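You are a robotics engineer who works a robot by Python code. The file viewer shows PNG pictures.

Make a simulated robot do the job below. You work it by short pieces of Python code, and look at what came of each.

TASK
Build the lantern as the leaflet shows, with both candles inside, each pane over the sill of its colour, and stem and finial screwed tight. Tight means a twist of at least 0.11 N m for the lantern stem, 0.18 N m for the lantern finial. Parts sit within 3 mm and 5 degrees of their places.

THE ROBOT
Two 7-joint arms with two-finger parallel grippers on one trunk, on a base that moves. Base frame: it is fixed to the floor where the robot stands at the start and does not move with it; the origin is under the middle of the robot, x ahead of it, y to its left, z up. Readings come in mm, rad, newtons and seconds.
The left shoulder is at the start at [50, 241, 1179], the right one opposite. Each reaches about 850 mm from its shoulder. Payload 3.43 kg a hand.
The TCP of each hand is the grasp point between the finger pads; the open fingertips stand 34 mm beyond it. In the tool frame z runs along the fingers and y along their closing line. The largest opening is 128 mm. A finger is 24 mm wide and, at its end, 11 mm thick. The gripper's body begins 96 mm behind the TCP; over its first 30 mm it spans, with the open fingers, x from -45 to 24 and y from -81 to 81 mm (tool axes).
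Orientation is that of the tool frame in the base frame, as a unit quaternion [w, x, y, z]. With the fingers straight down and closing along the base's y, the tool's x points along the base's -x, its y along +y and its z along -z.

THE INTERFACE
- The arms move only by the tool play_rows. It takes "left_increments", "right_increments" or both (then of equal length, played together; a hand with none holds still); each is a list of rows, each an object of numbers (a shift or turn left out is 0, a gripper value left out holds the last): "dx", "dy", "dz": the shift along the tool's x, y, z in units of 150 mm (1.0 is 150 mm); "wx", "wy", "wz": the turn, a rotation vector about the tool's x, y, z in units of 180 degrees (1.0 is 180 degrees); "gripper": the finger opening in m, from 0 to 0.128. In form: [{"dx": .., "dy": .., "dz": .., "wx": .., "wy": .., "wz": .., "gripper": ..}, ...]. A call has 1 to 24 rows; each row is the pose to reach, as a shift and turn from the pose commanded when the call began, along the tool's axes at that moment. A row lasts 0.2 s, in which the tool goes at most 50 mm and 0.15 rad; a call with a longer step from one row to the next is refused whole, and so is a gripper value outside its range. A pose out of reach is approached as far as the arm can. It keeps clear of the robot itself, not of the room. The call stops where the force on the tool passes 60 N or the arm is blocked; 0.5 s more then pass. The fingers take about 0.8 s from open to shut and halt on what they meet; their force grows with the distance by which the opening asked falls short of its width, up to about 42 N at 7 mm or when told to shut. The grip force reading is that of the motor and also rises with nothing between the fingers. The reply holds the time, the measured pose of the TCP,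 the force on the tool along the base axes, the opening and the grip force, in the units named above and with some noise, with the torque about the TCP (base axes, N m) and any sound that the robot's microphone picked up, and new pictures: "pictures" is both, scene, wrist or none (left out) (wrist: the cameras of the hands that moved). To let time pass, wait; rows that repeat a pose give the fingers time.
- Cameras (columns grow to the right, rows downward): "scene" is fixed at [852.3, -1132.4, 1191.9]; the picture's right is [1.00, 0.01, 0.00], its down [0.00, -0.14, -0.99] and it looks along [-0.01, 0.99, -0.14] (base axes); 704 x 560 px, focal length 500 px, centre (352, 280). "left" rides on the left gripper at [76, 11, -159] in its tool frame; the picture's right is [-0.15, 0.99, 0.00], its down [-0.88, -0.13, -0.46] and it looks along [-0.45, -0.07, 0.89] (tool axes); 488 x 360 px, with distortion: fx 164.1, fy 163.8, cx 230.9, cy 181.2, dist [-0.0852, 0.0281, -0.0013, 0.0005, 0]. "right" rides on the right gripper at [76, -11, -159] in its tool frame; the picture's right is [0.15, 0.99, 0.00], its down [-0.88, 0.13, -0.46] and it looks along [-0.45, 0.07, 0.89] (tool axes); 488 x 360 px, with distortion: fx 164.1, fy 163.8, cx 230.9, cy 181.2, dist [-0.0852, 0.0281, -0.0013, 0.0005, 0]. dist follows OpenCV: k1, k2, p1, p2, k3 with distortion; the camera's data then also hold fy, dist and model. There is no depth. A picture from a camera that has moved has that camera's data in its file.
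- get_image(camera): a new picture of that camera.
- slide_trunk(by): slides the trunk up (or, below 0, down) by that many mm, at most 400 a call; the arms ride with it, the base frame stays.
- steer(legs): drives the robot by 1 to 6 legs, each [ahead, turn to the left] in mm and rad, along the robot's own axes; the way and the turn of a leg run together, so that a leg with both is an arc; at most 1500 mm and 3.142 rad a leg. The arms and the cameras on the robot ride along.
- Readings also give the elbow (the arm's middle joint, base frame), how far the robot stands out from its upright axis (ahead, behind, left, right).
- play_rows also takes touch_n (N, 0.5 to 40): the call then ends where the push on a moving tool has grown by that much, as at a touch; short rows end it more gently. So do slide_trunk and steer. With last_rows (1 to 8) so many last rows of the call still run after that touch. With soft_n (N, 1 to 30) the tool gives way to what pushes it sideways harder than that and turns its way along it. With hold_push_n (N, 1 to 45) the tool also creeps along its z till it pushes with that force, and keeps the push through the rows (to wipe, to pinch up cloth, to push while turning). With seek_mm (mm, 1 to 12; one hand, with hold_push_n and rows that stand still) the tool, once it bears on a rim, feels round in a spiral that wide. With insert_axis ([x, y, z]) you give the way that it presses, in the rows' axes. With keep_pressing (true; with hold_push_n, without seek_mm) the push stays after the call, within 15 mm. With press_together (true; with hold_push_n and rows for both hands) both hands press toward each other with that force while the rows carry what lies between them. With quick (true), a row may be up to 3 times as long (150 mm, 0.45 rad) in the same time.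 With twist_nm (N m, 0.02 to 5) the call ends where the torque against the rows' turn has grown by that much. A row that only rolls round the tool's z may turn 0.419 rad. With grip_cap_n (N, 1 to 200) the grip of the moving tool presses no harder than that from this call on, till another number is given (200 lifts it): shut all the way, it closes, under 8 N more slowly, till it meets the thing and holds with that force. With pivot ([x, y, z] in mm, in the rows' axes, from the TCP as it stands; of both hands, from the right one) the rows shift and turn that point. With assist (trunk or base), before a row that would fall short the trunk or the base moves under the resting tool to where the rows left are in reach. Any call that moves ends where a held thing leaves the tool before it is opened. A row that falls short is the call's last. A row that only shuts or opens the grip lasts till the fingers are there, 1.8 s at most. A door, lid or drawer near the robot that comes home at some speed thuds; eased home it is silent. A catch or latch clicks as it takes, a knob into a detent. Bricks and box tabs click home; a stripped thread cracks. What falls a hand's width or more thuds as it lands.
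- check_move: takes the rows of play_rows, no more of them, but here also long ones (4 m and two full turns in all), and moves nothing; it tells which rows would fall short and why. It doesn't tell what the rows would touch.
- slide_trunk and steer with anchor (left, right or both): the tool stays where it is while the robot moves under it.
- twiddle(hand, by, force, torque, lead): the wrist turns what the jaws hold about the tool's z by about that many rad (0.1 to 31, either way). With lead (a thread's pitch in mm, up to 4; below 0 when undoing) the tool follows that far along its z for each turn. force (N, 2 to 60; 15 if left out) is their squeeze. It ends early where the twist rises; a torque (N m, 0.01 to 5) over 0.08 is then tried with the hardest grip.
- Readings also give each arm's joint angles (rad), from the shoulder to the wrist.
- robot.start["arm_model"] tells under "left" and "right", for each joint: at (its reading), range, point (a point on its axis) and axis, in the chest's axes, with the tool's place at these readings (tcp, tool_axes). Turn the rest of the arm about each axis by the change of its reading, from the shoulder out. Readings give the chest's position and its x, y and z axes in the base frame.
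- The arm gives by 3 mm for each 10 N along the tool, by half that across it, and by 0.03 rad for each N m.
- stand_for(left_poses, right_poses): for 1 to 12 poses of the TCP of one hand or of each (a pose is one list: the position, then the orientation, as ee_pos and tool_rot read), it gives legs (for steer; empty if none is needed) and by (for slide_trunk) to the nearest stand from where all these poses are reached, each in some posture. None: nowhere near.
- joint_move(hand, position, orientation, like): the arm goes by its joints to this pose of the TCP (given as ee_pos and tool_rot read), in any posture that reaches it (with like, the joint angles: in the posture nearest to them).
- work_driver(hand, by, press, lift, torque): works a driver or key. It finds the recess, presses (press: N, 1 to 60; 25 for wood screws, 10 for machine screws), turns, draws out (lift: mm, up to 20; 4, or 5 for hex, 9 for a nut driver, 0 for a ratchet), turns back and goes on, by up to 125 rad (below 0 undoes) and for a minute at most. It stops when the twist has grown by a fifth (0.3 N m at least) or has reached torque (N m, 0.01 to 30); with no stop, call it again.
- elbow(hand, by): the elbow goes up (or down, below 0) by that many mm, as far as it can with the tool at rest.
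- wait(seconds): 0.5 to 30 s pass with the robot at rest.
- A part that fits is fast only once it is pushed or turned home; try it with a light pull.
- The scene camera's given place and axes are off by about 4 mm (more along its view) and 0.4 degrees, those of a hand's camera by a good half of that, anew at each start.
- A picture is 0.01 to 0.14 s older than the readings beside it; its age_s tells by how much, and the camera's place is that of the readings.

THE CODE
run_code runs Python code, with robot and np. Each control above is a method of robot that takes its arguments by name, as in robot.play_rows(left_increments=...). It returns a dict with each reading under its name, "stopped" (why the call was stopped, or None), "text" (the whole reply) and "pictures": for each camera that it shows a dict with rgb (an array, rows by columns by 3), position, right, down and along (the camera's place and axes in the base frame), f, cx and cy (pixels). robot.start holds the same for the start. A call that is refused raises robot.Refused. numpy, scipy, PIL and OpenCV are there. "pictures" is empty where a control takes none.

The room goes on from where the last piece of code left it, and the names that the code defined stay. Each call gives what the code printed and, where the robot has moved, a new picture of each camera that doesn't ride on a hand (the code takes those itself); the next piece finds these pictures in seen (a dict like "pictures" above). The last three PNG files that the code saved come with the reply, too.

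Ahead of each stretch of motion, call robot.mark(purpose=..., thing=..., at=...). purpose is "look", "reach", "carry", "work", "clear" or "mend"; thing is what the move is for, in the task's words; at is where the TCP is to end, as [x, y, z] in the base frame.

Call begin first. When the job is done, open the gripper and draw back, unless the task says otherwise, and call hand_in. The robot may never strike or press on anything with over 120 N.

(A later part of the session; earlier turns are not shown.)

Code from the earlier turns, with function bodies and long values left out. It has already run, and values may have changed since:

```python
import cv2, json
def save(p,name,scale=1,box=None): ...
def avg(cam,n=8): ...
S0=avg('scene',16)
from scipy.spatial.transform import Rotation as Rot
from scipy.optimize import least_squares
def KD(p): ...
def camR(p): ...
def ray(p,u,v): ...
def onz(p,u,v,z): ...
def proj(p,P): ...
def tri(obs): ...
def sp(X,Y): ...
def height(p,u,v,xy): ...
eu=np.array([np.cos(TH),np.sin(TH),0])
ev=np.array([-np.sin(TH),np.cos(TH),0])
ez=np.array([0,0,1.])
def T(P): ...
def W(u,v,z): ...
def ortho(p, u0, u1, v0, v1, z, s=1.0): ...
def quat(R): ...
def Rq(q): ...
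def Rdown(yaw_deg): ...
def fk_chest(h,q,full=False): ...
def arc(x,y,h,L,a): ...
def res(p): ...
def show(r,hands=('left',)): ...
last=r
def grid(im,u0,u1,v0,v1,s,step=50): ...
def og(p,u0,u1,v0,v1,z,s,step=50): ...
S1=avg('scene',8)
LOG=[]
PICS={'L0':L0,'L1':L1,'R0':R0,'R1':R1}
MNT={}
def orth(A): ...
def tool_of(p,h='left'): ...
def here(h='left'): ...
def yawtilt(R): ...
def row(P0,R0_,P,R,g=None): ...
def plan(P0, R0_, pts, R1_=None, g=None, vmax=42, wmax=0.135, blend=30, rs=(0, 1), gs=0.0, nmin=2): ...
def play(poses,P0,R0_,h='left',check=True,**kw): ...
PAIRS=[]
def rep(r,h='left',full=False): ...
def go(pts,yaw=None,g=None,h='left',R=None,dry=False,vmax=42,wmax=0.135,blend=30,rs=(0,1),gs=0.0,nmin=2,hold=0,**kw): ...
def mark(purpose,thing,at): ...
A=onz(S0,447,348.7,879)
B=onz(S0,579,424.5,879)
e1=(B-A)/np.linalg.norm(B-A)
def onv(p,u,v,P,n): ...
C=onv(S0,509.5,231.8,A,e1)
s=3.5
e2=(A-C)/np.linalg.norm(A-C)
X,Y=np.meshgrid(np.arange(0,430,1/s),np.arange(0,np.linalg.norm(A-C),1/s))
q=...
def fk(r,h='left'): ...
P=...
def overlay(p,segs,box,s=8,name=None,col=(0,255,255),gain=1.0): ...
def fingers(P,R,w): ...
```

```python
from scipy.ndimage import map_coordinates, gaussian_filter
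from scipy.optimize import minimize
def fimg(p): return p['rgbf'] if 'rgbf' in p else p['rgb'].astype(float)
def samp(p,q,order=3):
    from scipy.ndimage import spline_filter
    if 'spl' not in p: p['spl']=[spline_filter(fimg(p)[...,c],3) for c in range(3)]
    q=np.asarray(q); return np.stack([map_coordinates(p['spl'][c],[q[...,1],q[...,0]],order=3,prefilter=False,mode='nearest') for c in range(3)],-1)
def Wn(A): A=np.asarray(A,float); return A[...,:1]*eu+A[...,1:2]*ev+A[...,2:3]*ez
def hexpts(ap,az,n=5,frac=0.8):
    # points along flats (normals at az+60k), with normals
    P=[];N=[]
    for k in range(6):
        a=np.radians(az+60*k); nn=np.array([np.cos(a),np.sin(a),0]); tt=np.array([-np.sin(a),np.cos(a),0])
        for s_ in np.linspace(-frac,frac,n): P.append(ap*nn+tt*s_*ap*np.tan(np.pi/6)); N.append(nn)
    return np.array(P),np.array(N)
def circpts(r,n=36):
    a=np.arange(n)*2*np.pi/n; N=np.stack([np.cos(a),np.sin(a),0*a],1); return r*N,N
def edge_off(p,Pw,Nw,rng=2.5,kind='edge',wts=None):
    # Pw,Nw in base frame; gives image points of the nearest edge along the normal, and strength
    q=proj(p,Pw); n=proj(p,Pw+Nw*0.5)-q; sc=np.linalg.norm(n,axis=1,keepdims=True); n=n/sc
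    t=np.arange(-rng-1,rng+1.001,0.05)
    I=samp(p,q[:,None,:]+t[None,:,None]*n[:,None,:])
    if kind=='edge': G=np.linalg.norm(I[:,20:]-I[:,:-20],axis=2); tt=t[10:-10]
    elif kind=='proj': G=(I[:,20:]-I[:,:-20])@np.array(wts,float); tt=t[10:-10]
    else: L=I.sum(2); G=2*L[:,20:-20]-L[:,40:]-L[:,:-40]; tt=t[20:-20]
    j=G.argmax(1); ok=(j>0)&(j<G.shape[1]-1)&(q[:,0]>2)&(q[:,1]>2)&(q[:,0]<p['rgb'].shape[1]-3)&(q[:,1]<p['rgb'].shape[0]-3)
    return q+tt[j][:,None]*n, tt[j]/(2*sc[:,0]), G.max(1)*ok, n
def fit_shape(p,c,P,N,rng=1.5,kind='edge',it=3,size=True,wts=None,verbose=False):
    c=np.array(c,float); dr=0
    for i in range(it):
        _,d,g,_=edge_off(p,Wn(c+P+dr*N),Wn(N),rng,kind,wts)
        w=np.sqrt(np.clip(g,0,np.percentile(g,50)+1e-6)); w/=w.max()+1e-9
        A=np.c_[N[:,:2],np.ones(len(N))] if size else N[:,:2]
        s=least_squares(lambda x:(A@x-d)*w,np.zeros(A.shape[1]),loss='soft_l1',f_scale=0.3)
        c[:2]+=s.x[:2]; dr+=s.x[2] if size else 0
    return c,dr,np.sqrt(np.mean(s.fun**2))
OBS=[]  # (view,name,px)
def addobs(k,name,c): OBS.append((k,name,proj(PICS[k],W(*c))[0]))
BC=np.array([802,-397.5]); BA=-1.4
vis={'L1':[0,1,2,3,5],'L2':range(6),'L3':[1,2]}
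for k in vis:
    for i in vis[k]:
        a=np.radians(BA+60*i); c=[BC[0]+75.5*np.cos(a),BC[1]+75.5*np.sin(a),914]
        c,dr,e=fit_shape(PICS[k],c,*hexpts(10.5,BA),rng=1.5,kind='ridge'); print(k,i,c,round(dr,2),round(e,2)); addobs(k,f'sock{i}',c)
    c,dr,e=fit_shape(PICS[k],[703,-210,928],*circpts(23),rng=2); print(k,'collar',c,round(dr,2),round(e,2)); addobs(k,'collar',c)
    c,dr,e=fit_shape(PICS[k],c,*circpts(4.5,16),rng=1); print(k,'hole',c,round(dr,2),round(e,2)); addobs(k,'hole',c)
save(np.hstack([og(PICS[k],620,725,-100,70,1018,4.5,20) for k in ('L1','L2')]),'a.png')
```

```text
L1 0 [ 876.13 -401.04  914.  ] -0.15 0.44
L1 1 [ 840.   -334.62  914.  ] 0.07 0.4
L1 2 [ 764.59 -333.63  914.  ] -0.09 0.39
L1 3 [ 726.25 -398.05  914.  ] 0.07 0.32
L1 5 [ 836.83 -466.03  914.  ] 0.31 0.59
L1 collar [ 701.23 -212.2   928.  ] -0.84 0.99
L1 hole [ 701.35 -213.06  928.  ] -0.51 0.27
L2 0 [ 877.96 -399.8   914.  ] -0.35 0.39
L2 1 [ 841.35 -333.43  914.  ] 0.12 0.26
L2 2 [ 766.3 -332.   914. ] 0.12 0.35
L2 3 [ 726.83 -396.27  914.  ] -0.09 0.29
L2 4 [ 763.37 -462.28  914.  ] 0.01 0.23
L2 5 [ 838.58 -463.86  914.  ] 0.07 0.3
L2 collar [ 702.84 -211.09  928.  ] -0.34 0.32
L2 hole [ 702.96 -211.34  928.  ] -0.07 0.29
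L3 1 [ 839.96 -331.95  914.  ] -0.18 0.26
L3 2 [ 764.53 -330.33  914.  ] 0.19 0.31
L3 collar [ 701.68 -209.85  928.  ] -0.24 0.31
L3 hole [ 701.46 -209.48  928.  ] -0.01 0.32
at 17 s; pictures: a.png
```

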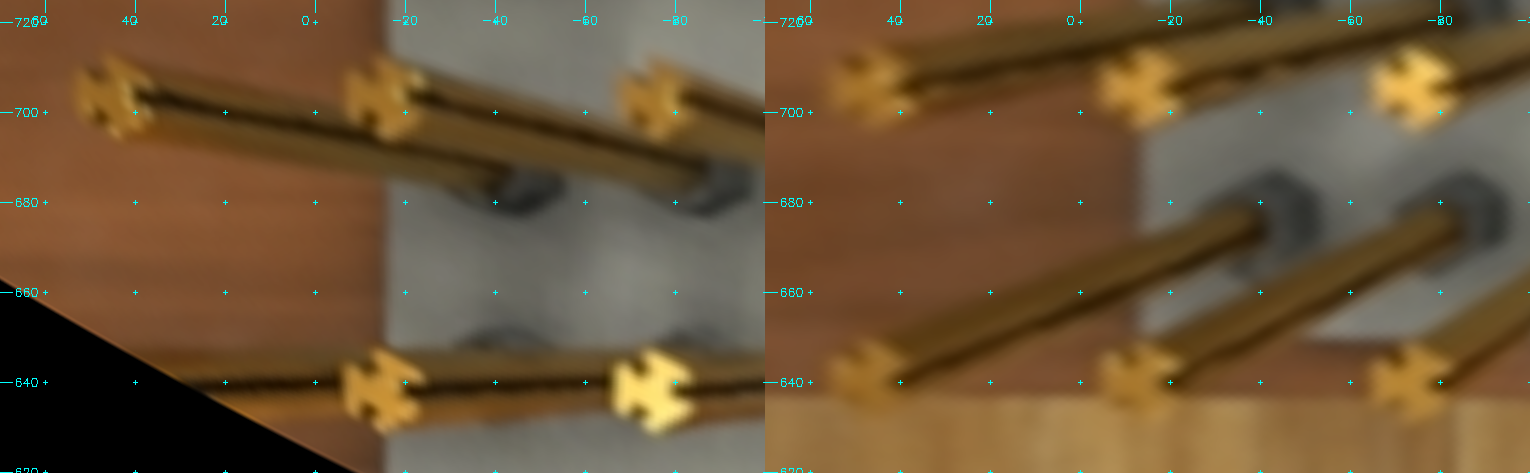

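```python
PT={0:(639,-75),1:(639,-15),2:(639,45),3:(704,-75),4:(704,-15),5:(704,45)}
for k,ids in (('L1',[0,1,3,4,5]),('L2',[0,1,2,3,4,5])):
    for i in ids:
        P_,N_=hexpts(8,30,2,0.75)
        c0=np.array([*PT[i],1018.])+([-1,0,0] if k=='L1' else [0.5,1.5,0])
        c,dr,e=fit_shape(PICS[k],c0,P_,N_,rng=1.0,kind='proj',wts=[-1,-1,0],size=False); print(k,i,c,round(e,2)); addobs(k,f'post{i}',c)
# finger edges: (view, tool point, tool normal)
FOBS=[]
def finger_obs(k,w,items):
    p=PICS[k]; P,R=tool_of(p)
    for name,pts,nrm in items:
        pts=np.array(pts,float); q,d,g,n=edge_off(p,P+pts@R.T,np.tile(R@np.array(nrm,float),(len(pts),1)),rng=1.8)
        print(k,name,d,g.round())
        tang=proj(p,P+pts@R.T); tang=tang[-1]-tang[0]; nn=np.array([-tang[1],tang[0]])/np.linalg.norm(tang)
        for a,b,gg in zip(pts,q,g):
            if gg>8: FOBS.append((k,name,a,b,nn))
zs=[22,12,2,-8,-18]
for k,w in (('L2',128.1),('L3',44.2)):
    it=[]
    for sg in (1,-1):
        y=sg*w/2
        it+=[(f'back{sg}',[(-12,y,z) for z in zs],(0,-sg,0)),(f'front{sg}',[(12,y,z) for z in [12,2,-8,-18,-28]],(0,-sg,0)),(f'tip{sg}',[(12,y+sg*t,34) for t in (3.5,5,6.5)],(0,0,1))]
        if w>100: it+=[(f'tipin{sg}',[(x,y,34) for x in (5,0,-5)],(0,-sg,0))]
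    finger_obs(k,w,it)
```

```text
L1 0 [ 638.    -75.06 1018.  ] 0.3
L1 1 [ 638.07  -14.88 1018.  ] 0.41
L1 3 [ 701.66  -74.38 1018.  ] 0.93
L1 4 [ 703.    -15.31 1018.  ] 0.49
L1 5 [ 703.24   44.61 1018.  ] 0.36
L2 0 [ 639.62  -73.18 1018.  ] 0.53
L2 1 [ 640.07  -13.14 1018.  ] 0.58
L2 2 [ 640.57   47.33 1018.  ] 0.66
L2 3 [ 705.26  -73.72 1018.  ] 0.43
L2 4 [ 705.53  -13.62 1018.  ] 0.76
L2 5 [ 705.37   45.68 1018.  ] 1.3
L2 back1 [0.12 0.23 0.44 0.84 0.65] [21. 18. 26. 40. 46.]
L2 front1 [ 0.05  0.1   0.59  0.09 -0.04] [21. 17. 23. 19. 19.]
L2 tip1 [-1.05  0.45  1.18] [30. 29. 19.]
L2 tipin1 [-0.31 -0.75  0.57] [13.  7. 15.]
L2 back-1 [-2.43 -1.96 -2.06 -1.8  -1.49] [32. 32. 25. 24. 17.]
L2 front-1 [-0.84 -0.75 -0.71 -0.83 -0.74] [31. 33. 31. 35. 39.]
L2 tip-1 [-0.    1.22  2.28] [14. 13. 11.]
L2 tipin-1 [-1.2  -1.14 -1.29] [43. 40. 39.]
L3 back1 [-2.8   0.17  0.11  0.05 -2.3 ] [ 0. 26. 20. 17.  0.]
L3 front1 [0.16 0.37 0.1  0.14 0.26] [33. 31. 42. 40. 37.]
L3 tip1 [0.95 0.94 0.38] [40. 37. 30.]
L3 back-1 [-2.07 -1.5  -1.03 -1.04 -0.99] [19. 23. 24. 22. 22.]
L3 front-1 [-0.34 -0.59 -0.77 -0.63 -0.97] [40. 46. 48. 54. 32.]
L3 tip-1 [1.04 1.9  2.23] [40. 35. 34.]
at 17 s; pictures: none, as the robot has not moved
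```

```python
CAL={'left':np.zeros(6),'right':np.zeros(6),'scene':np.zeros(6)}
def corr(p,x,h='left'):
    # p: raw picture; x: shift (mm) and turn (deg) of the camera in the tool frame
    if h=='scene': R=np.eye(3)
    else: P,R=tool_of(p,h)
    Rc=R@Rot.from_rotvec(np.radians(x[3:6])).as_matrix()@R.T@orth(camR(p))
    q=dict(p); q['position']=np.array(p['position'])+R@x[:3]; q['right'],q['down'],q['along']=Rc.T; q['raw']=p
    return q
def C(k):
    p=PICS[k] if isinstance(k,str) else k
    h={'L':'left','R':'right','S':'scene'}[k[0]] if isinstance(k,str) else 'left'
    samp(p,np.zeros((1,2))); return corr(p,CAL[h],h)
def ba(use_f=True,verbose=True):
    names=sorted({n for k,n,_ in OBS if sum(1 for k2,n2,_ in OBS if n2==n)>1})
    X0=[T(tri([(PICS[k],*q) for k,n2,q in OBS if n2==n])[0]) for n in names]
    TP={k:tool_of(PICS[k]) for k in {o[0] for o in FOBS}}
    def res(x):
        cams={k:corr(PICS[k],x[:6]) for k in {o[0] for o in OBS}|set(TP)}
        X=x[9:].reshape(-1,3).copy(); r=[x[:3]/2.3,x[3:6]/0.3,x[6:9]/[1.0,0.5,1.0]]
        for k,n,q in OBS:
            if n in names: r.append((proj(cams[k],W(*X[names.index(n)]))[0]-q)/(0.3 if n.startswith('post') else 0.17))
        for pre in ('sock','post'):
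            zz=np.array([X[i,2] for i,n in enumerate(names) if n.startswith(pre)])
            if len(zz): r.append((zz-zz.mean())/0.1)
        if use_f:
            for k,n,a,b,nn in FOBS:
                P,R=TP[k]; a=a.copy()
                if abs(a[0])==12: a[0]+=np.sign(a[0])*x[6]
                a[1]+=np.sign(a[1])*x[7]
                if a[2]==34: a[2]+=x[8]
                r.append([(proj(cams[k],P+R@a)[0]-b)@nn/0.5])
        return np.concatenate(r)
    s=least_squares(res,np.r_[np.zeros(9),np.ravel(X0)],loss='soft_l1')
    cov=np.linalg.inv(s.jac.T@s.jac)
    X=dict(zip(names,s.x[9:].reshape(-1,3)))
    if verbose:
        print('mount',s.x[:6],'+-',np.sqrt(np.diag(cov))[:6],'fing',s.x[6:9],'rms',np.sqrt(np.mean(s.fun**2)))
        for d in (0,50,150,230):
            J=np.c_[np.eye(3),np.radians(1)*np.array([np.cross(e,np.array([0,0,d])-MNT['left'][1]) for e in np.eye(3)]).T]
            print(' offset at depth',d,J@s.x[:6],'+-',np.sqrt(np.diag(J@cov[:6,:6]@J.T)))
        for n in names: print(' ',n,X[n])
    return s.x[:6],X
x,X=ba(False); x,X=ba(True)
```

```text
mount [ 2.16  3.14  0.13  0.03 -0.02  0.45] +- [1.14 1.47 2.31 0.21 0.14 0.23] fing [ 0. -0.  0.] rms 0.5523043237237774
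 offset at depth 0 [2.18 2.44 0.09] +- [0.85 1.03 2.31]
 offset at depth 50 [2.16 2.41 0.09] +- [0.76 0.88 2.31]
 offset at depth 150 [2.11 2.35 0.09] +- [0.64 0.62 2.31]
 offset at depth 230 [2.08 2.31 0.09] +- [0.6  0.52 2.31]
  collar [ 700.03 -209.91  929.95]
  hole [ 700.16 -210.18  930.26]
  post0 [ 637.85  -71.48 1017.57]
  post1 [ 638.59  -11.31 1017.57]
  post3 [ 702.43  -71.4  1017.56]
  post4 [ 703.75  -12.15 1017.56]
  post5 [ 704.26   47.6  1017.56]
  sock0 [ 872.48 -398.65  916.84]
  sock1 [ 836.77 -332.53  916.84]
  sock2 [ 762.05 -330.48  916.84]
  sock3 [ 722.8  -394.09  916.84]
  sock5 [ 832.91 -462.15  916.84]
mount [-0.33 -0.06 -1.4  -0.24  0.18 -0.07] +- [0.58 0.4  1.29 0.1  0.1  0.13] fing [-0.12  0.54  0.35] rms 0.7556616187876467
 offset at depth 0 [ 0.16  0.71 -1.12] +- [0.36 0.14 1.32]
 offset at depth 50 [ 0.31  0.93 -1.12] +- [0.32 0.15 1.32]
 offset at depth 150 [ 0.62  1.35 -1.12] +- [0.3  0.28 1.32]
 offset at depth 230 [ 0.87  1.7  -1.12] +- [0.35 0.41 1.32]
  collar [ 700.84 -210.81  931.44]
  hole [ 700.89 -210.98  931.46]
  post0 [ 637.17  -71.42 1016.65]
  post1 [ 637.28  -10.32 1016.65]
  post3 [ 702.53  -70.89 1016.64]
  post4 [ 703.23  -10.71 1016.64]
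  post5 [ 703.21   50.02 1016.65]
  sock0 [ 875.34 -398.15  917.  ]
  sock1 [ 838.74 -332.46  917.01]
  sock2 [ 763.66 -331.26  917.01]
  sock3 [ 725.42 -395.12  917.01]
  sock5 [ 836.24 -462.01  917.  ]
at 17 s; pictures: none, as the robot has not moved
```

```python
CAL['left']=x.copy()
def rod_center(p,c,zs,r,wts=None,rng=1.6):
    # image points of the mid line of an upright rod near c, at heights zs
    out=[]
    for z in zs:
        P=W(c[0],c[1],z); d=P-p['position']; n=np.cross(d,ez); n/=np.linalg.norm(n)
        q,dd,g,_=edge_off(p,np.array([P+r*n,P-r*n]),np.array([n,-n]),rng,'edge' if wts is None else 'proj',wts)
        out.append((z,(dd[0]-dd[1])/2,r+(dd[0]+dd[1])/2,g.min(),T(n)))
    return out
def circ(c,r,n=24): a=np.linspace(0,2*np.pi,n+1); return Wn(np.array(c,float)+np.stack([r*np.cos(a),r*np.sin(a),0*a],1))
st=(915.5,-147.5)
for k in ('L2','L3'):
    for o in rod_center(C(k),st,[1010,1025,1040,1055,1070,1085],4.2,[0,0,1] if k=='L3' else None): print(k,np.round(o[:4],2),o[4])
segs=[circ((*st,z),r) for z,r in [(1105,2.5),(1095,4.2),(990,7.5),(905,11)]]
a=overlay(C('L2'),segs,(215,155,255,230),14,gain=1.2); b=overlay(C('L3'),segs,(212,110,252,185),14,gain=1.4)
c=overlay(PICS['S3'],segs,(370,238,400,343),10)
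save(np.hstack([a,b,c]),'a.png')
```

```text
L2 [1010.      0.77    0.36    0.  ] [ 0.56 -0.83  0.  ]
L2 [1025.      1.22    0.97    0.  ] [ 0.56 -0.83  0.  ]
L2 [1040.      0.91    0.84    0.  ] [ 0.56 -0.83  0.  ]
L2 [1055.      1.12    1.22    0.  ] [ 0.56 -0.83  0.  ]
L2 [1070.     -1.03    2.33   12.22] [ 0.56 -0.83  0.  ]
L2 [1085.     -0.76    2.81   17.14] [ 0.56 -0.83  0.  ]
L3 [1010.     -2.25    5.97    0.  ] [ 0.99 -0.14 -0.  ]
L3 [1025.     -2.57    5.03   11.55] [ 0.99 -0.14 -0.  ]
L3 [1040.     -2.28    4.9    12.18] [ 0.99 -0.14 -0.  ]
L3 [1055.     -2.05    4.49   12.97] [ 0.99 -0.14 -0.  ]
L3 [1070.     -2.1     4.72   14.79] [ 0.99 -0.14 -0.  ]
L3 [1085.      1.43    2.47    0.  ] [ 0.99 -0.14 -0.  ]
at 17 s; pictures: a.png
```

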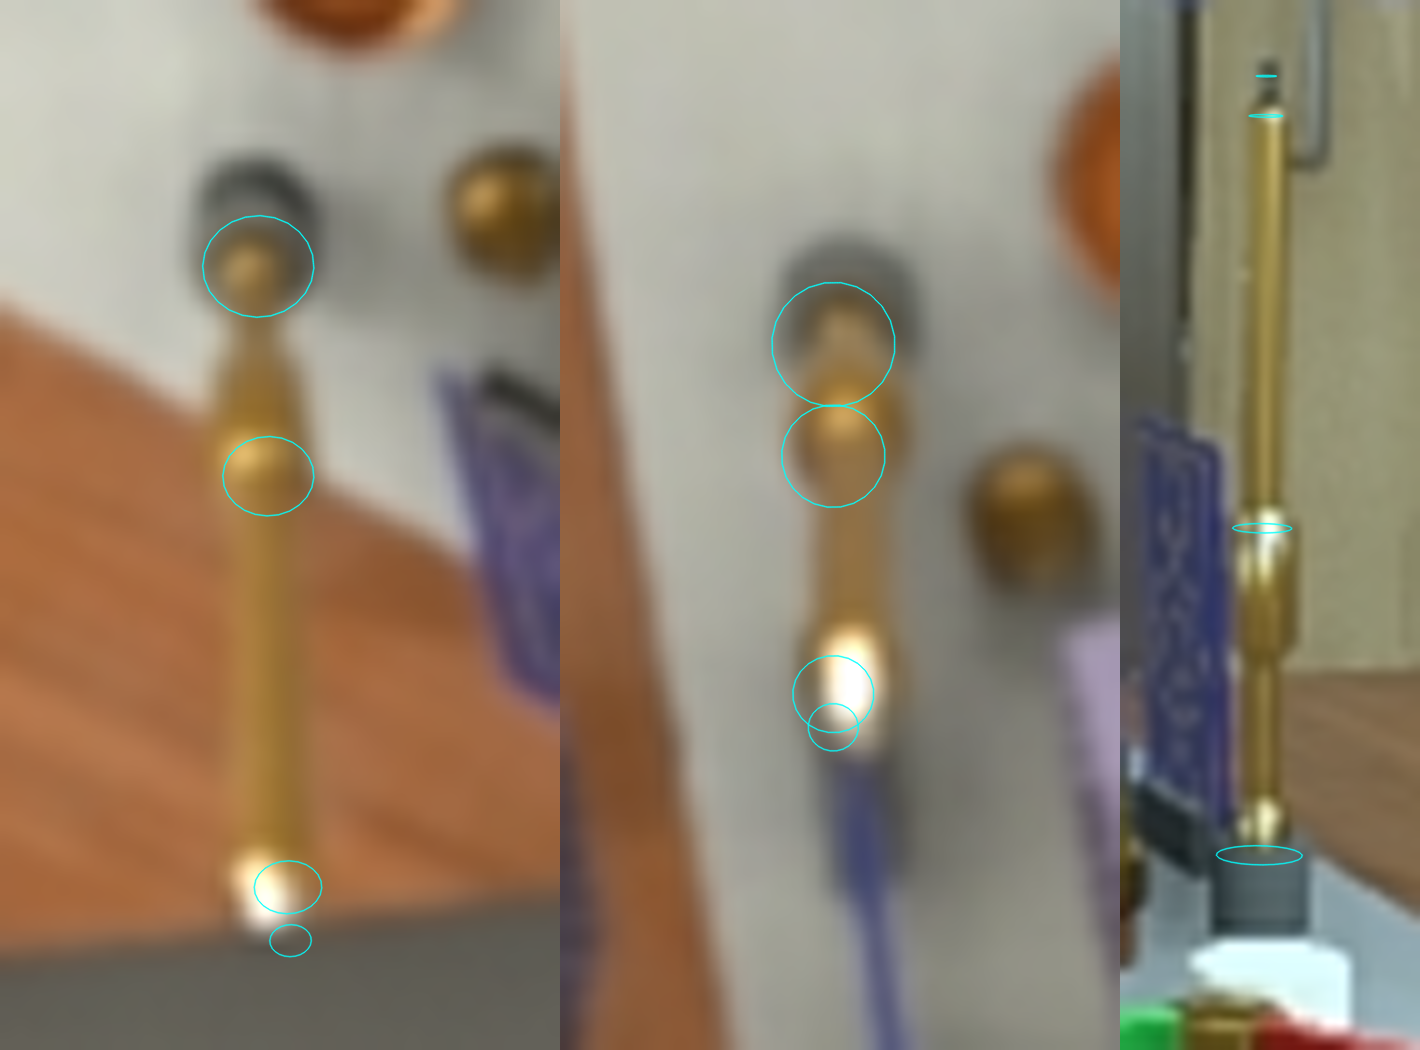

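```python
def rod_blob(p,c,zs,fn,half=9):
    out=[]
    for z in zs:
        P=W(c[0],c[1],z); d=P-p['position']; n=np.cross(d,ez); n/=np.linalg.norm(n)
        t=np.arange(-half,half+.01,0.1); I=fn(samp(p,proj(p,P+t[:,None]*n)))
        j=len(t)//2-30+np.argmax(I[len(t)//2-30:len(t)//2+30]); pk=I[j]
        hl=(pk+I[:8].mean())/2; hr=(pk+I[-8:].mean())/2
        a=j
        while a>0 and I[a]>hl: a-=1
        b=j
        while b<len(t)-1 and I[b]>hr: b+=1
        out.append((z,(t[a]+t[b])/2,t[b]-t[a],T(n)[:2]))
    return out
gold=lambda I:(I[...,1]-I[...,2])/(I.sum(-1)+30)
st=(913,-151)
E=[]
for k,zs,hf in (('L2',[1005,1020,1035,1050,1065,1080],10),('L3',[1030,1040,1050,1060,1070],9)):
    for o in rod_blob(C(k),st,zs,gold,hf): print(k,np.round(o[:3],2),o[3]); E.append(o)
A=np.array([o[3] for o in E]); b=np.array([o[1] for o in E]); print(np.array(st)+np.linalg.lstsq(A,b,rcond=None)[0])
```

```text
L2 [1005.    -1.3    9.4] [ 0.56 -0.83]
L2 [1020.    -0.3    8.6] [ 0.56 -0.83]
L2 [1035.     0.1    7.8] [ 0.56 -0.83]
L2 [1050.     -0.05    8.3 ] [ 0.56 -0.83]
L2 [1065.     -0.35    7.9 ] [ 0.56 -0.83]
L2 [1080.    -0.3    7.4] [ 0.56 -0.83]
L3 [1030.    -0.5    8.6] [ 0.99 -0.12]
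L3 [1040.     -0.45    8.1 ] [ 0.99 -0.12]
L3 [1050.     -0.45    7.9 ] [ 0.99 -0.12]
L3 [1060.    -0.3    7.8] [ 0.99 -0.12]
L3 [1070.     -0.25    7.7 ] [ 0.99 -0.12]
[ 912.63 -150.81]
at 17 s; pictures: none, as the robot has not moved
```

```python
P2,R2=tool_of(PICS['L2'])
CMD={'left':(W(825,-212,1160)+W(918,-150,1160)-P2, Rdown(90)@R2.T@Rdown(40)),'right':here('right')}
def go(pts,yaw=None,g=None,h='left',R=None,dry=False,vmax=42,wmax=0.135,blend=30,rs=(0,1),gs=0.0,nmin=2,hold=0,rel=False,quiet=False,**kw):
    # rel: steer by the measured pose (takes out a standing error); else by the commanded one
    Pc,Rc=CMD[h]; P0,R0_=here(h) if rel else CMD[h]
    if np.ndim(pts[0])==0: pts=[pts]
    R1_=R if R is not None else (Rdown(yaw) if yaw is not None else None)
    ps=plan(P0,R0_,pts,R1_,g,vmax,wmax,blend,rs,gs,nmin); ps+= [ps[-1]]*hold
    if dry:
        print(len(ps),robot.check_move(**{h+'_increments':[row(P0,R0_,*q) for q in ps[:24]]})['text']); return
    r=play(ps,P0,R0_,h,**kw)
    if r is None: return
    if r['stopped'] or any(k in kw for k in ('hold_push_n','soft_n')): CMD[h]=here(h)
    else: CMD[h]=(Pc+Rc@R0_.T@(ps[-1][0]-P0), Rc@R0_.T@ps[-1][1])
    if not quiet: rep(r,h); print('   cmd',T(CMD[h][0]),np.round(yawtilt(CMD[h][1])[0],2),yawtilt(CMD[h][1])[1])
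    return r
def grip(g,h='left',n=1,**kw):
    r=robot.play_rows(**{h+'_increments':[{'gripper':g/1000}]*n},**kw); LOG.append(r); rep(r,h); return r
mark('reach','lantern stem',(912.6,-150.8,1070))
r=go([(912.6,-150.8,1135),(912.6,-150.8,1070)],yaw=90,g=24,rel=True,vmax=25)
PICS['L4']=avg('left',6)
p=C('L4'); P,R=tool_of(PICS['L4'])
overlay(p,fingers(P,R,24)+[[W(912.6,-150.8,z) for z in (884,1107)]]+[circ((912.6,-150.8,z),r) for z,r in [(1107,2.5),(1097,4),(990,7.5),(905,11)]],(190,110,280,230),9,'a.png',gain=1.3)
save(PICS['L4'],'b.png',3)
```

```text
t=18.6 stop=None cam-TCP=[ 915.08 -150.12 1068.97] read=[ 913.46 -149.92 1069.5 ] yaw=89.71 tilt=[0.24 0.01] F=[-0.33  0.62 -0.4 ] M=[ 0.04 -0.   -0.03] w=23.8 gf=0.0 q=[1.808, 0.908, -1.693, 1.264, -1.452, 1.674, -0.981] chestz=1225.0
   ["left joints allow a turn about the tool's z of: [1.92, -4.014]"]
   cmd [ 912.59 -151.31 1069.64] 89.95 [0.06 0.33]
at 19 s; pictures: scene, a.png, b.png
```

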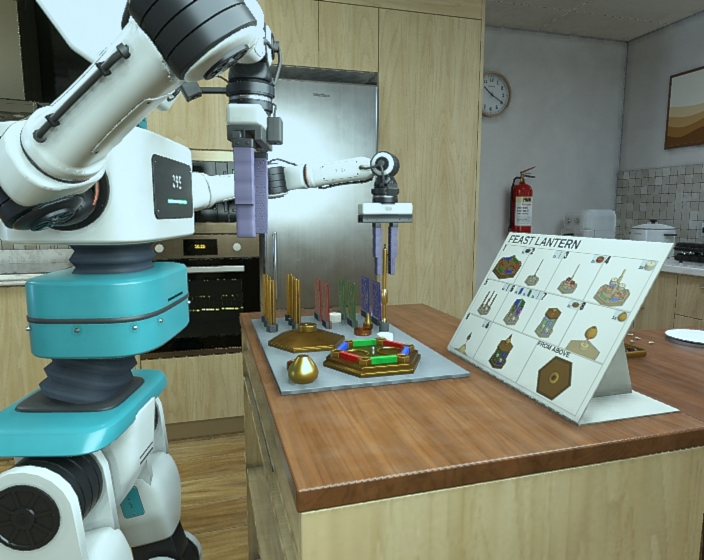

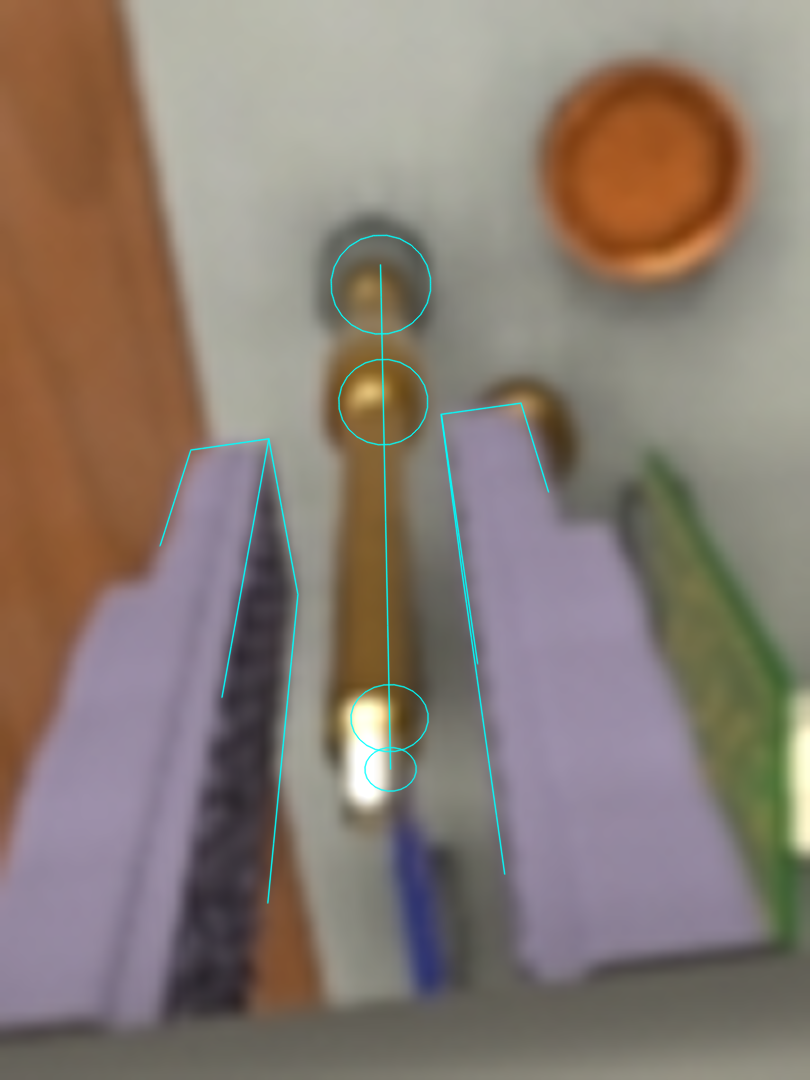

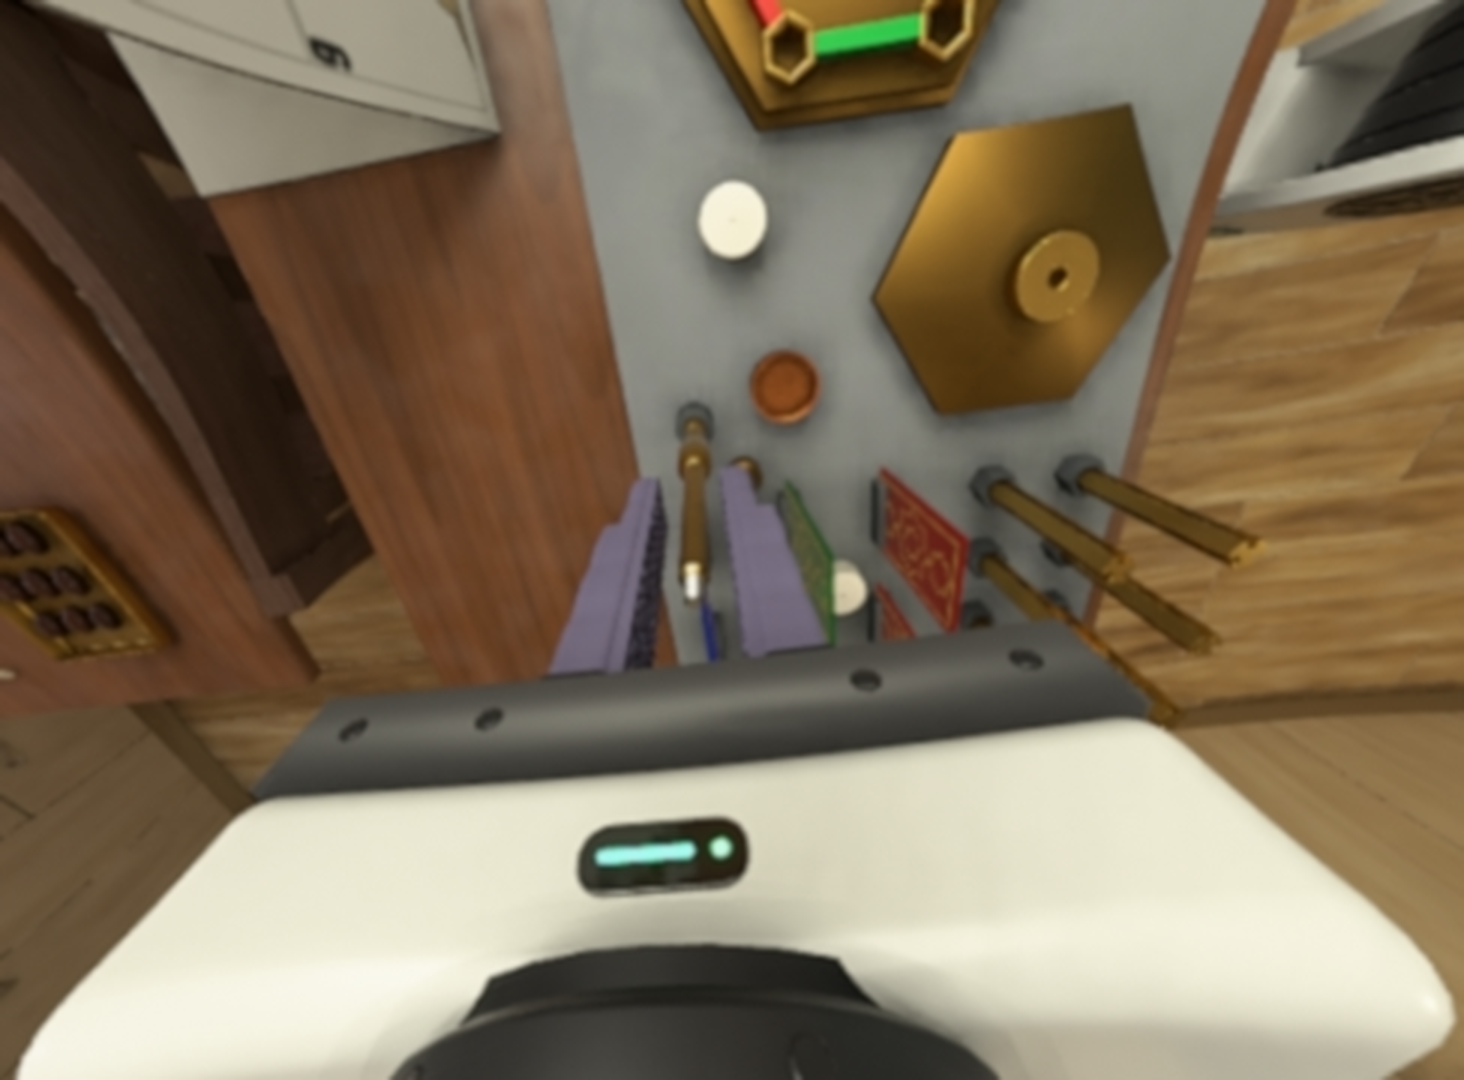

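```python
k='L4'
for i in (1,2):
    c,dr,e=fit_shape(PICS[k],X[f'sock{i}']+[2,0,0],*hexpts(10.5,BA),rng=1.8,kind='ridge'); print(k,i,c,round(dr,2),round(e,2)); addobs(k,f'sock{i}',c)
c,dr,e=fit_shape(PICS[k],X['collar']+[2,0,0],*circpts(22.5),rng=2); print(k,'collar',c,round(dr,2),round(e,2)); addobs(k,'collar',c)
c,dr,e=fit_shape(PICS[k],c,*circpts(4.5,16),rng=1); print(k,'hole',c,round(dr,2),round(e,2)); addobs(k,'hole',c)
for k in ('L1','L2','L3','L4'):
    c,dr,e=fit_shape(PICS[k],[877,-263,909],*circpts(19),rng=2,kind='proj',wts=[-1,-1,-1]); print(k,'candle',c,round(dr,2),round(e,2))
    if k in ('L3','L4'): addobs(k,'candleA',c)
    if k!='L1':
        c,dr,e=fit_shape(PICS[k],[853,-163,899],*circpts(22.5),rng=2,kind='proj',wts=[0,0.3,1]); print(k,'cup',c,round(dr,2),round(e,2)); 
        if k!='L2': addobs(k,'cupA',c)
# other samples of each view's place: reading, joints, commanded
for r in LOG:
    P,R=fk(dict(r,**{'chest position':[401.2,-296.4,1223.6]})); print(T(P),T(r['left_ee_pos']))
PRI={'L1':[722.5,-279.6,1155.6],'L2':[826.3,-211.4,1159.6],'L3':[916.2,-149.8,1160.7],'L4':[914.0,-150.2,1069.2]}
VO={}
def ba(verbose=True,sig=0.5):
    names=sorted({n for k,n,_ in OBS if sum(1 for k2,n2,_ in OBS if n2==n)>1})
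    views=sorted({o[0] for o in OBS}); nv=len(views)
    X0=[T(tri([(PICS[k],*q) for k,n2,q in OBS if n2==n])[0]) for n in names]
    TP={k:tool_of(PICS[k]) for k in set(views)|{o[0] for o in FOBS}}
    d0=np.array([np.array(PRI[k])-T(TP[k][0]) if k in PRI else np.zeros(3) for k in views])
    byv={k:([names.index(n) for k2,n,q in OBS if k2==k and n in names],np.array([q for k2,n,q in OBS if k2==k and n in names]),np.array([0.35 if n.startswith('post') else 0.15 for k2,n,q in OBS if k2==k and n in names])) for k in views}
    def res(x):
        cams={k:corr(PICS[k],x[:6]) for k in TP}
        dv=x[9:9+6*nv].reshape(-1,6); X=x[9+6*nv:].reshape(-1,3)
        r=[x[:3]/2.3,x[3:6]/0.3,x[6:9]/[1.0,0.5,0.7],((dv[:,:3]-d0)/sig).ravel(),(dv[:,3:]/0.04).ravel()]
        if 1:
            for k,n,a,b,nn in FOBS:
                P,R=TP[k]; a=a.copy()
                if abs(a[0])==12: a[0]+=np.sign(a[0])*x[6]
                a[1]+=np.sign(a[1])*x[7]
                if a[2]==34: a[2]+=x[8]
                r.append([(proj(cams[k],P+R@a)[0]-b)@nn/0.6])
        for j,k in enumerate(views):
            c=shifted(cams[k],dv[j]); ii,q,sg=byv[k]
            r.append(((proj(c,Wn(X[ii]))-q)/sg[:,None]).ravel())
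        for pre in ('sock','post'):
            zz=np.array([X[i,2] for i,n in enumerate(names) if n.startswith(pre)])
            if len(zz): r.append((zz-zz.mean())/0.1)
        return np.concatenate(r)
    s=least_squares(res,np.r_[np.zeros(9+6*nv),np.ravel(X0)],loss='soft_l1',max_nfev=25)
    cov=np.linalg.inv(s.jac.T@s.jac); X=dict(zip(names,s.x[9+6*nv:].reshape(-1,3)))
    for j,k in enumerate(views): VO[k]=s.x[9+6*j:15+6*j]
    CAL['left']=s.x[:6].copy()
    if verbose:
        print('mount',s.x[:6],'+-',np.sqrt(np.diag(cov))[:6],'fing',s.x[6:9],'rms',np.sqrt(np.mean(s.fun**2)))
        for d in (0,50,150,230):
            J=np.c_[np.eye(3),np.radians(1)*np.array([np.cross(e,np.array([0,0,d])-MNT['left'][1]) for e in np.eye(3)]).T]
            print(' offset at depth',d,J@s.x[:6],'+-',np.sqrt(np.diag(J@cov[:6,:6]@J.T)))
        for k in views: print(' ',k,VO[k],T(TP[k][0])+VO[k][:3])
        for n in names: print(' ',n,X[n])
    return X
def shifted(c,d):
    c=dict(c); c['position']=c['position']+Wn(d[:3])
    if len(d)>3: c['right'],c['down'],c['along']=(Rot.from_rotvec(np.radians(d[3:6])).as_matrix()@camR(c)).T
    return c
def C(k):
    p=PICS[k]; h={'L':'left','R':'right','S':'scene'}[k[0]]
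    samp(p,np.zeros((1,2))); c=corr(p,CAL[h],h)
    return shifted(c,VO[k]) if k in VO else c
def TP(k):
    P,R=tool_of(PICS[k],'left' if k[0]=='L' else 'right'); return P+(Wn(VO[k][:3]) if k in VO else 0),R
X=ba()
E=[]
for k,zs,hf in (('L2',[1020,1035,1050,1065,1080],10),('L3',[1030,1040,1050,1060,1070],9),('L4',[1030,1045,1060,1075],7)):
    for o in rod_blob(C(k),st,zs,gold,hf): print(k,np.round(o[:3],2),o[3]); E.append(o)
A=np.array([o[3] for o in E]); b=np.array([o[1] for o in E]); print(np.array(st)+np.linalg.lstsq(A,b,rcond=None)[0])
```

```text
L4 1 [ 841.71 -331.33  917.01] 0.03 0.2
L4 2 [ 767.   -329.7   917.01] 0.03 0.25
L4 collar [ 704.53 -209.98  931.44] -0.06 0.41
L4 hole [ 704.27 -209.95  931.44] -0.01 0.29
L1 candle [ 873.44 -265.87  909.  ] 0.04 0.25
L2 candle [ 875.7  -264.81  909.  ] -0.01 0.37
L2 cup [ 851.63 -169.02  899.  ] -1.27 1.1
L3 candle [ 875.5  -262.85  909.  ] -0.33 0.14
L3 cup [ 853.63 -166.82  899.  ] -1.27 0.66
L4 candle [ 876.78 -262.78  909.  ] -0.4 0.11
L4 cup [ 855.04 -167.28  899.  ] -1.16 0.64
[ 826.53 -211.49 1159.73] [ 825.52 -211.43 1159.6 ]
[ 916.33 -149.67 1160.38] [ 916.34 -150.06 1160.8 ]
[ 913.79 -150.7  1067.94] [ 913.46 -149.92 1069.5 ]
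mount [-0.6   0.36  0.69  0.1   0.11 -0.31] +- [0.57 0.51 1.26 0.15 0.12 0.17] fing [-0.13  0.23  0.44] rms 0.5400435675695527
 offset at depth 0 [-0.35  0.48  0.82] +- [0.37 0.15 1.26]
 offset at depth 50 [-0.26  0.39  0.82] +- [0.36 0.19 1.26]
 offset at depth 150 [-0.06  0.21  0.82] +- [0.43 0.41 1.26]
 offset at depth 230 [0.09 0.06 0.82] +- [0.55 0.6  1.26]
  L1 [ 0.36  1.09 -0.01  0.    0.01  0.01] [ 721.95 -279.5  1155.84]
  L2 [-0.94  0.33 -0.14  0.    0.01 -0.02] [ 826.24 -211.08 1159.35]
  L3 [ 0.49 -0.38  0.03 -0.   -0.01  0.01] [ 916.42 -149.93 1160.89]
  L4 [-0.5  -0.34 -0.79 -0.   -0.03  0.  ] [ 914.58 -150.47 1068.18]
  candleA [ 875.07 -265.93  884.88]
  collar [ 701.42 -211.2   925.11]
  cupA [ 851.55 -164.38  875.68]
  hole [ 701.57 -211.34  925.62]
  post0 [ 636.59  -71.23 1012.11]
  post1 [ 636.61  -10.15 1012.11]
  post3 [ 702.16  -70.38 1012.1 ]
  post4 [ 702.77  -10.23 1012.11]
  post5 [ 702.54   50.4  1012.11]
  sock0 [ 878.32 -399.9   911.32]
  sock1 [ 841.27 -333.47  911.33]
  sock2 [ 765.65 -332.28  911.32]
  sock3 [ 726.73 -397.31  911.33]
  sock5 [ 839.13 -464.84  911.32]
L2 [1020.     -0.45    8.5 ] [ 0.55 -0.83]
L2 [1035.    -0.2    8. ] [ 0.55 -0.83]
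L2 [1050.     -0.55    8.3 ] [ 0.55 -0.83]
L2 [1065.     -0.85    8.1 ] [ 0.55 -0.83]
L2 [1080.    -0.9    7.4] [ 0.55 -0.83]
L3 [1030.     0.9    8.6] [ 0.99 -0.11]
L3 [1040.     0.9    8. ] [ 0.99 -0.11]
L3 [1050.      0.95    7.9 ] [ 0.99 -0.11]
L3 [1060.     1.     7.8] [ 0.99 -0.11]
L3 [1070.     1.     7.6] [ 0.99 -0.11]
L4 [1030.      1.15    7.3 ] [ 0.99 -0.15]
L4 [1045.      1.05    7.5 ] [ 0.99 -0.15]
L4 [1060.      1.05    7.7 ] [ 0.99 -0.15]
L4 [1075.      0.85    7.9 ] [ 0.99 -0.15]
[ 914.18 -149.51]
at 19 s; pictures: none, as the robot has not moved
```

```python
def nudge(d,g=None,h='left',n=1,hold=0,dyaw=0,**kw):
    Pc,Rc=CMD[h]; tg=T(Pc)+np.array(d,float); R1_=Rot.from_euler('z',dyaw,degrees=True).as_matrix()@Rc
    return go([tg],R=R1_,g=g,h=h,nmin=n,hold=hold,**kw)
r=nudge((-0.3,0.7,0),g=0,hold=3)
mark('carry','lantern stem',(802,-397.5,1095))
r=nudge((0,0,45),n=4)
PICS['L5']=avg('left',6); PICS['S5']=avg('scene',6)
P,R=tool_of(PICS['L5']); p=C('L5')
def tcirc(P,R,c,r,n=24): a=np.linspace(0,2*np.pi,n+1); return P+(np.array(c,float)+np.stack([r*np.cos(a),r*np.sin(a),0*a],1))@R.T
a=overlay(p,fingers(P,R,8)+[tcirc(P,R,(0,0,z),r) for z,r in [(-41,2.5),(-31,4),(78,7.5),(184,6)]],(200,110,270,220),9,gain=1.3)
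b=overlay(PICS['S5'],[],(355,230,415,340),9)
save(np.hstack([a,b]),'a.png')
```

```text
t=19.9 stop=None cam-TCP=[ 912.35 -149.71 1069.42] read=[ 912.77 -150.13 1069.7 ] yaw=89.74 tilt=[ 0.25 -0.32] F=[ 0.08 -0.76 -1.  ] M=[-0.09  0.06  0.  ] w=8.9 gf=41.2 q=[1.81, 0.913, -1.691, 1.264, -1.45, 1.676, -0.984] chestz=1225.0
   ["left joints allow a turn about the tool's z of: [1.92, -4.014]"]
   cmd [ 912.29 -150.61 1069.64] 89.95 [0.06 0.33]
t=21.0 stop=None cam-TCP=[ 913.65 -148.67 1114.6 ] read=[ 913.11 -150.02 1113.8 ] yaw=89.75 tilt=[ 0.28 -0.04] F=[-0.55  0.27 -1.  ] M=[-0.02  0.02  0.01] w=8.9 gf=41.8 q=[1.916, 0.874, -1.719, 1.206, -1.407, 1.754, -1.004] chestz=1221.7
   ["left joints allow a turn about the tool's z of: [1.92, -4.014]"]
   cmd [ 912.29 -150.61 1114.64] 89.95 [0.06 0.33]
at 21 s; pictures: scene, a.png
```

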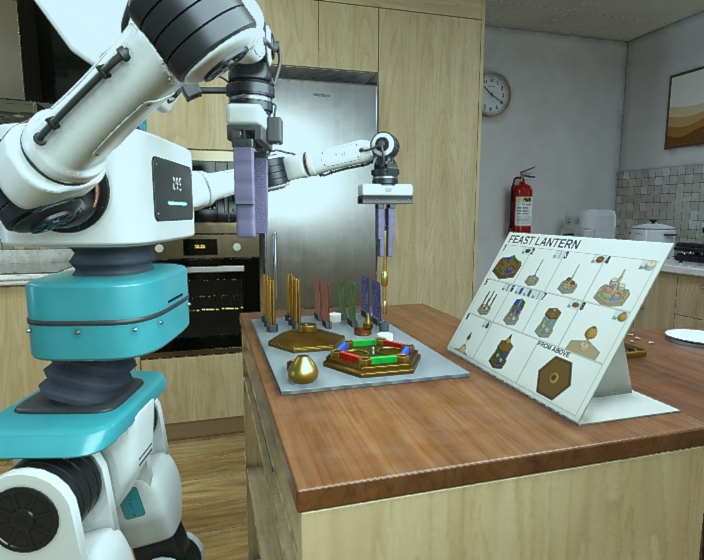

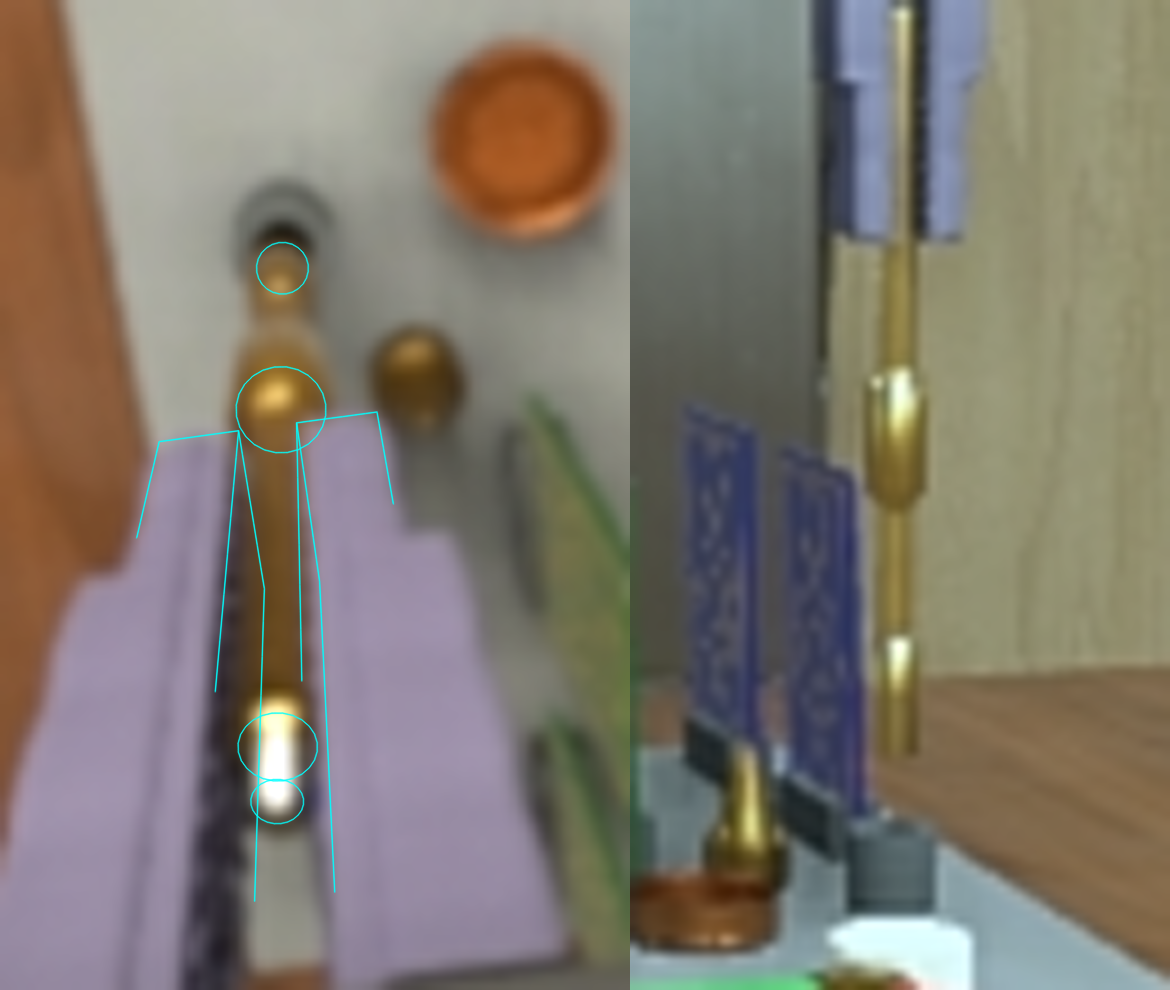

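```python
print('stud top',height(S1,373.3,346.5,W(802,-398,0))[2],'floor',height(S1,373.3,354.0,W(802,-398,0))[2])
print('tip',height(PICS['S5'],355+(900-630)/9,230+240/9,W(913,-162,0))[2],1114.3-34,'foot',height(PICS['S5'],355+(897-630)/9,230+757/9,W(913,-156,0))[2])
r=go([(875,-235,1128),(802,-398,1128),(802,-398,1112)],yaw=150,blend=14)
PICS['L6']=avg('left',6); PICS['S6']=avg('scene',6)
P,R=tool_of(PICS['L6']); p=C('L6')
save(PICS['L6'],'b.png',3)
a=overlay(p,[tcirc(P,R,(0,0,z),r) for z,r in [(78,7.5),(181,6)]],(175,70,290,180),8,gain=1.0)
b=overlay(PICS['S6'],[],(340,270,410,380),8)
save(np.hstack([a,b]),'a.png')
```

```text
stud top 918.674293368138 floor 903.0251800368576
tip 1077.2426993541012 1080.3 foot 930.208732362303
t=23.7 stop=None cam-TCP=[ 801.95 -397.12 1112.56] read=[ 800.83 -397.01 1112.  ] yaw=149.78 tilt=[-0.13 -0.1 ] F=[ 0.31 -0.72 -1.2 ] M=[ 0.   -0.03 -0.04] w=8.9 gf=42.2 q=[1.936, 0.483, -1.698, 1.515, -1.25, 1.632, 0.733] chestz=1224.3
   ["left joints allow a turn about the tool's z of: [3.665, -2.618]"]
   cmd [ 802. -398. 1112.] 150.0 [ 0. -0.]
at 24 s; pictures: scene, b.png, a.png
```

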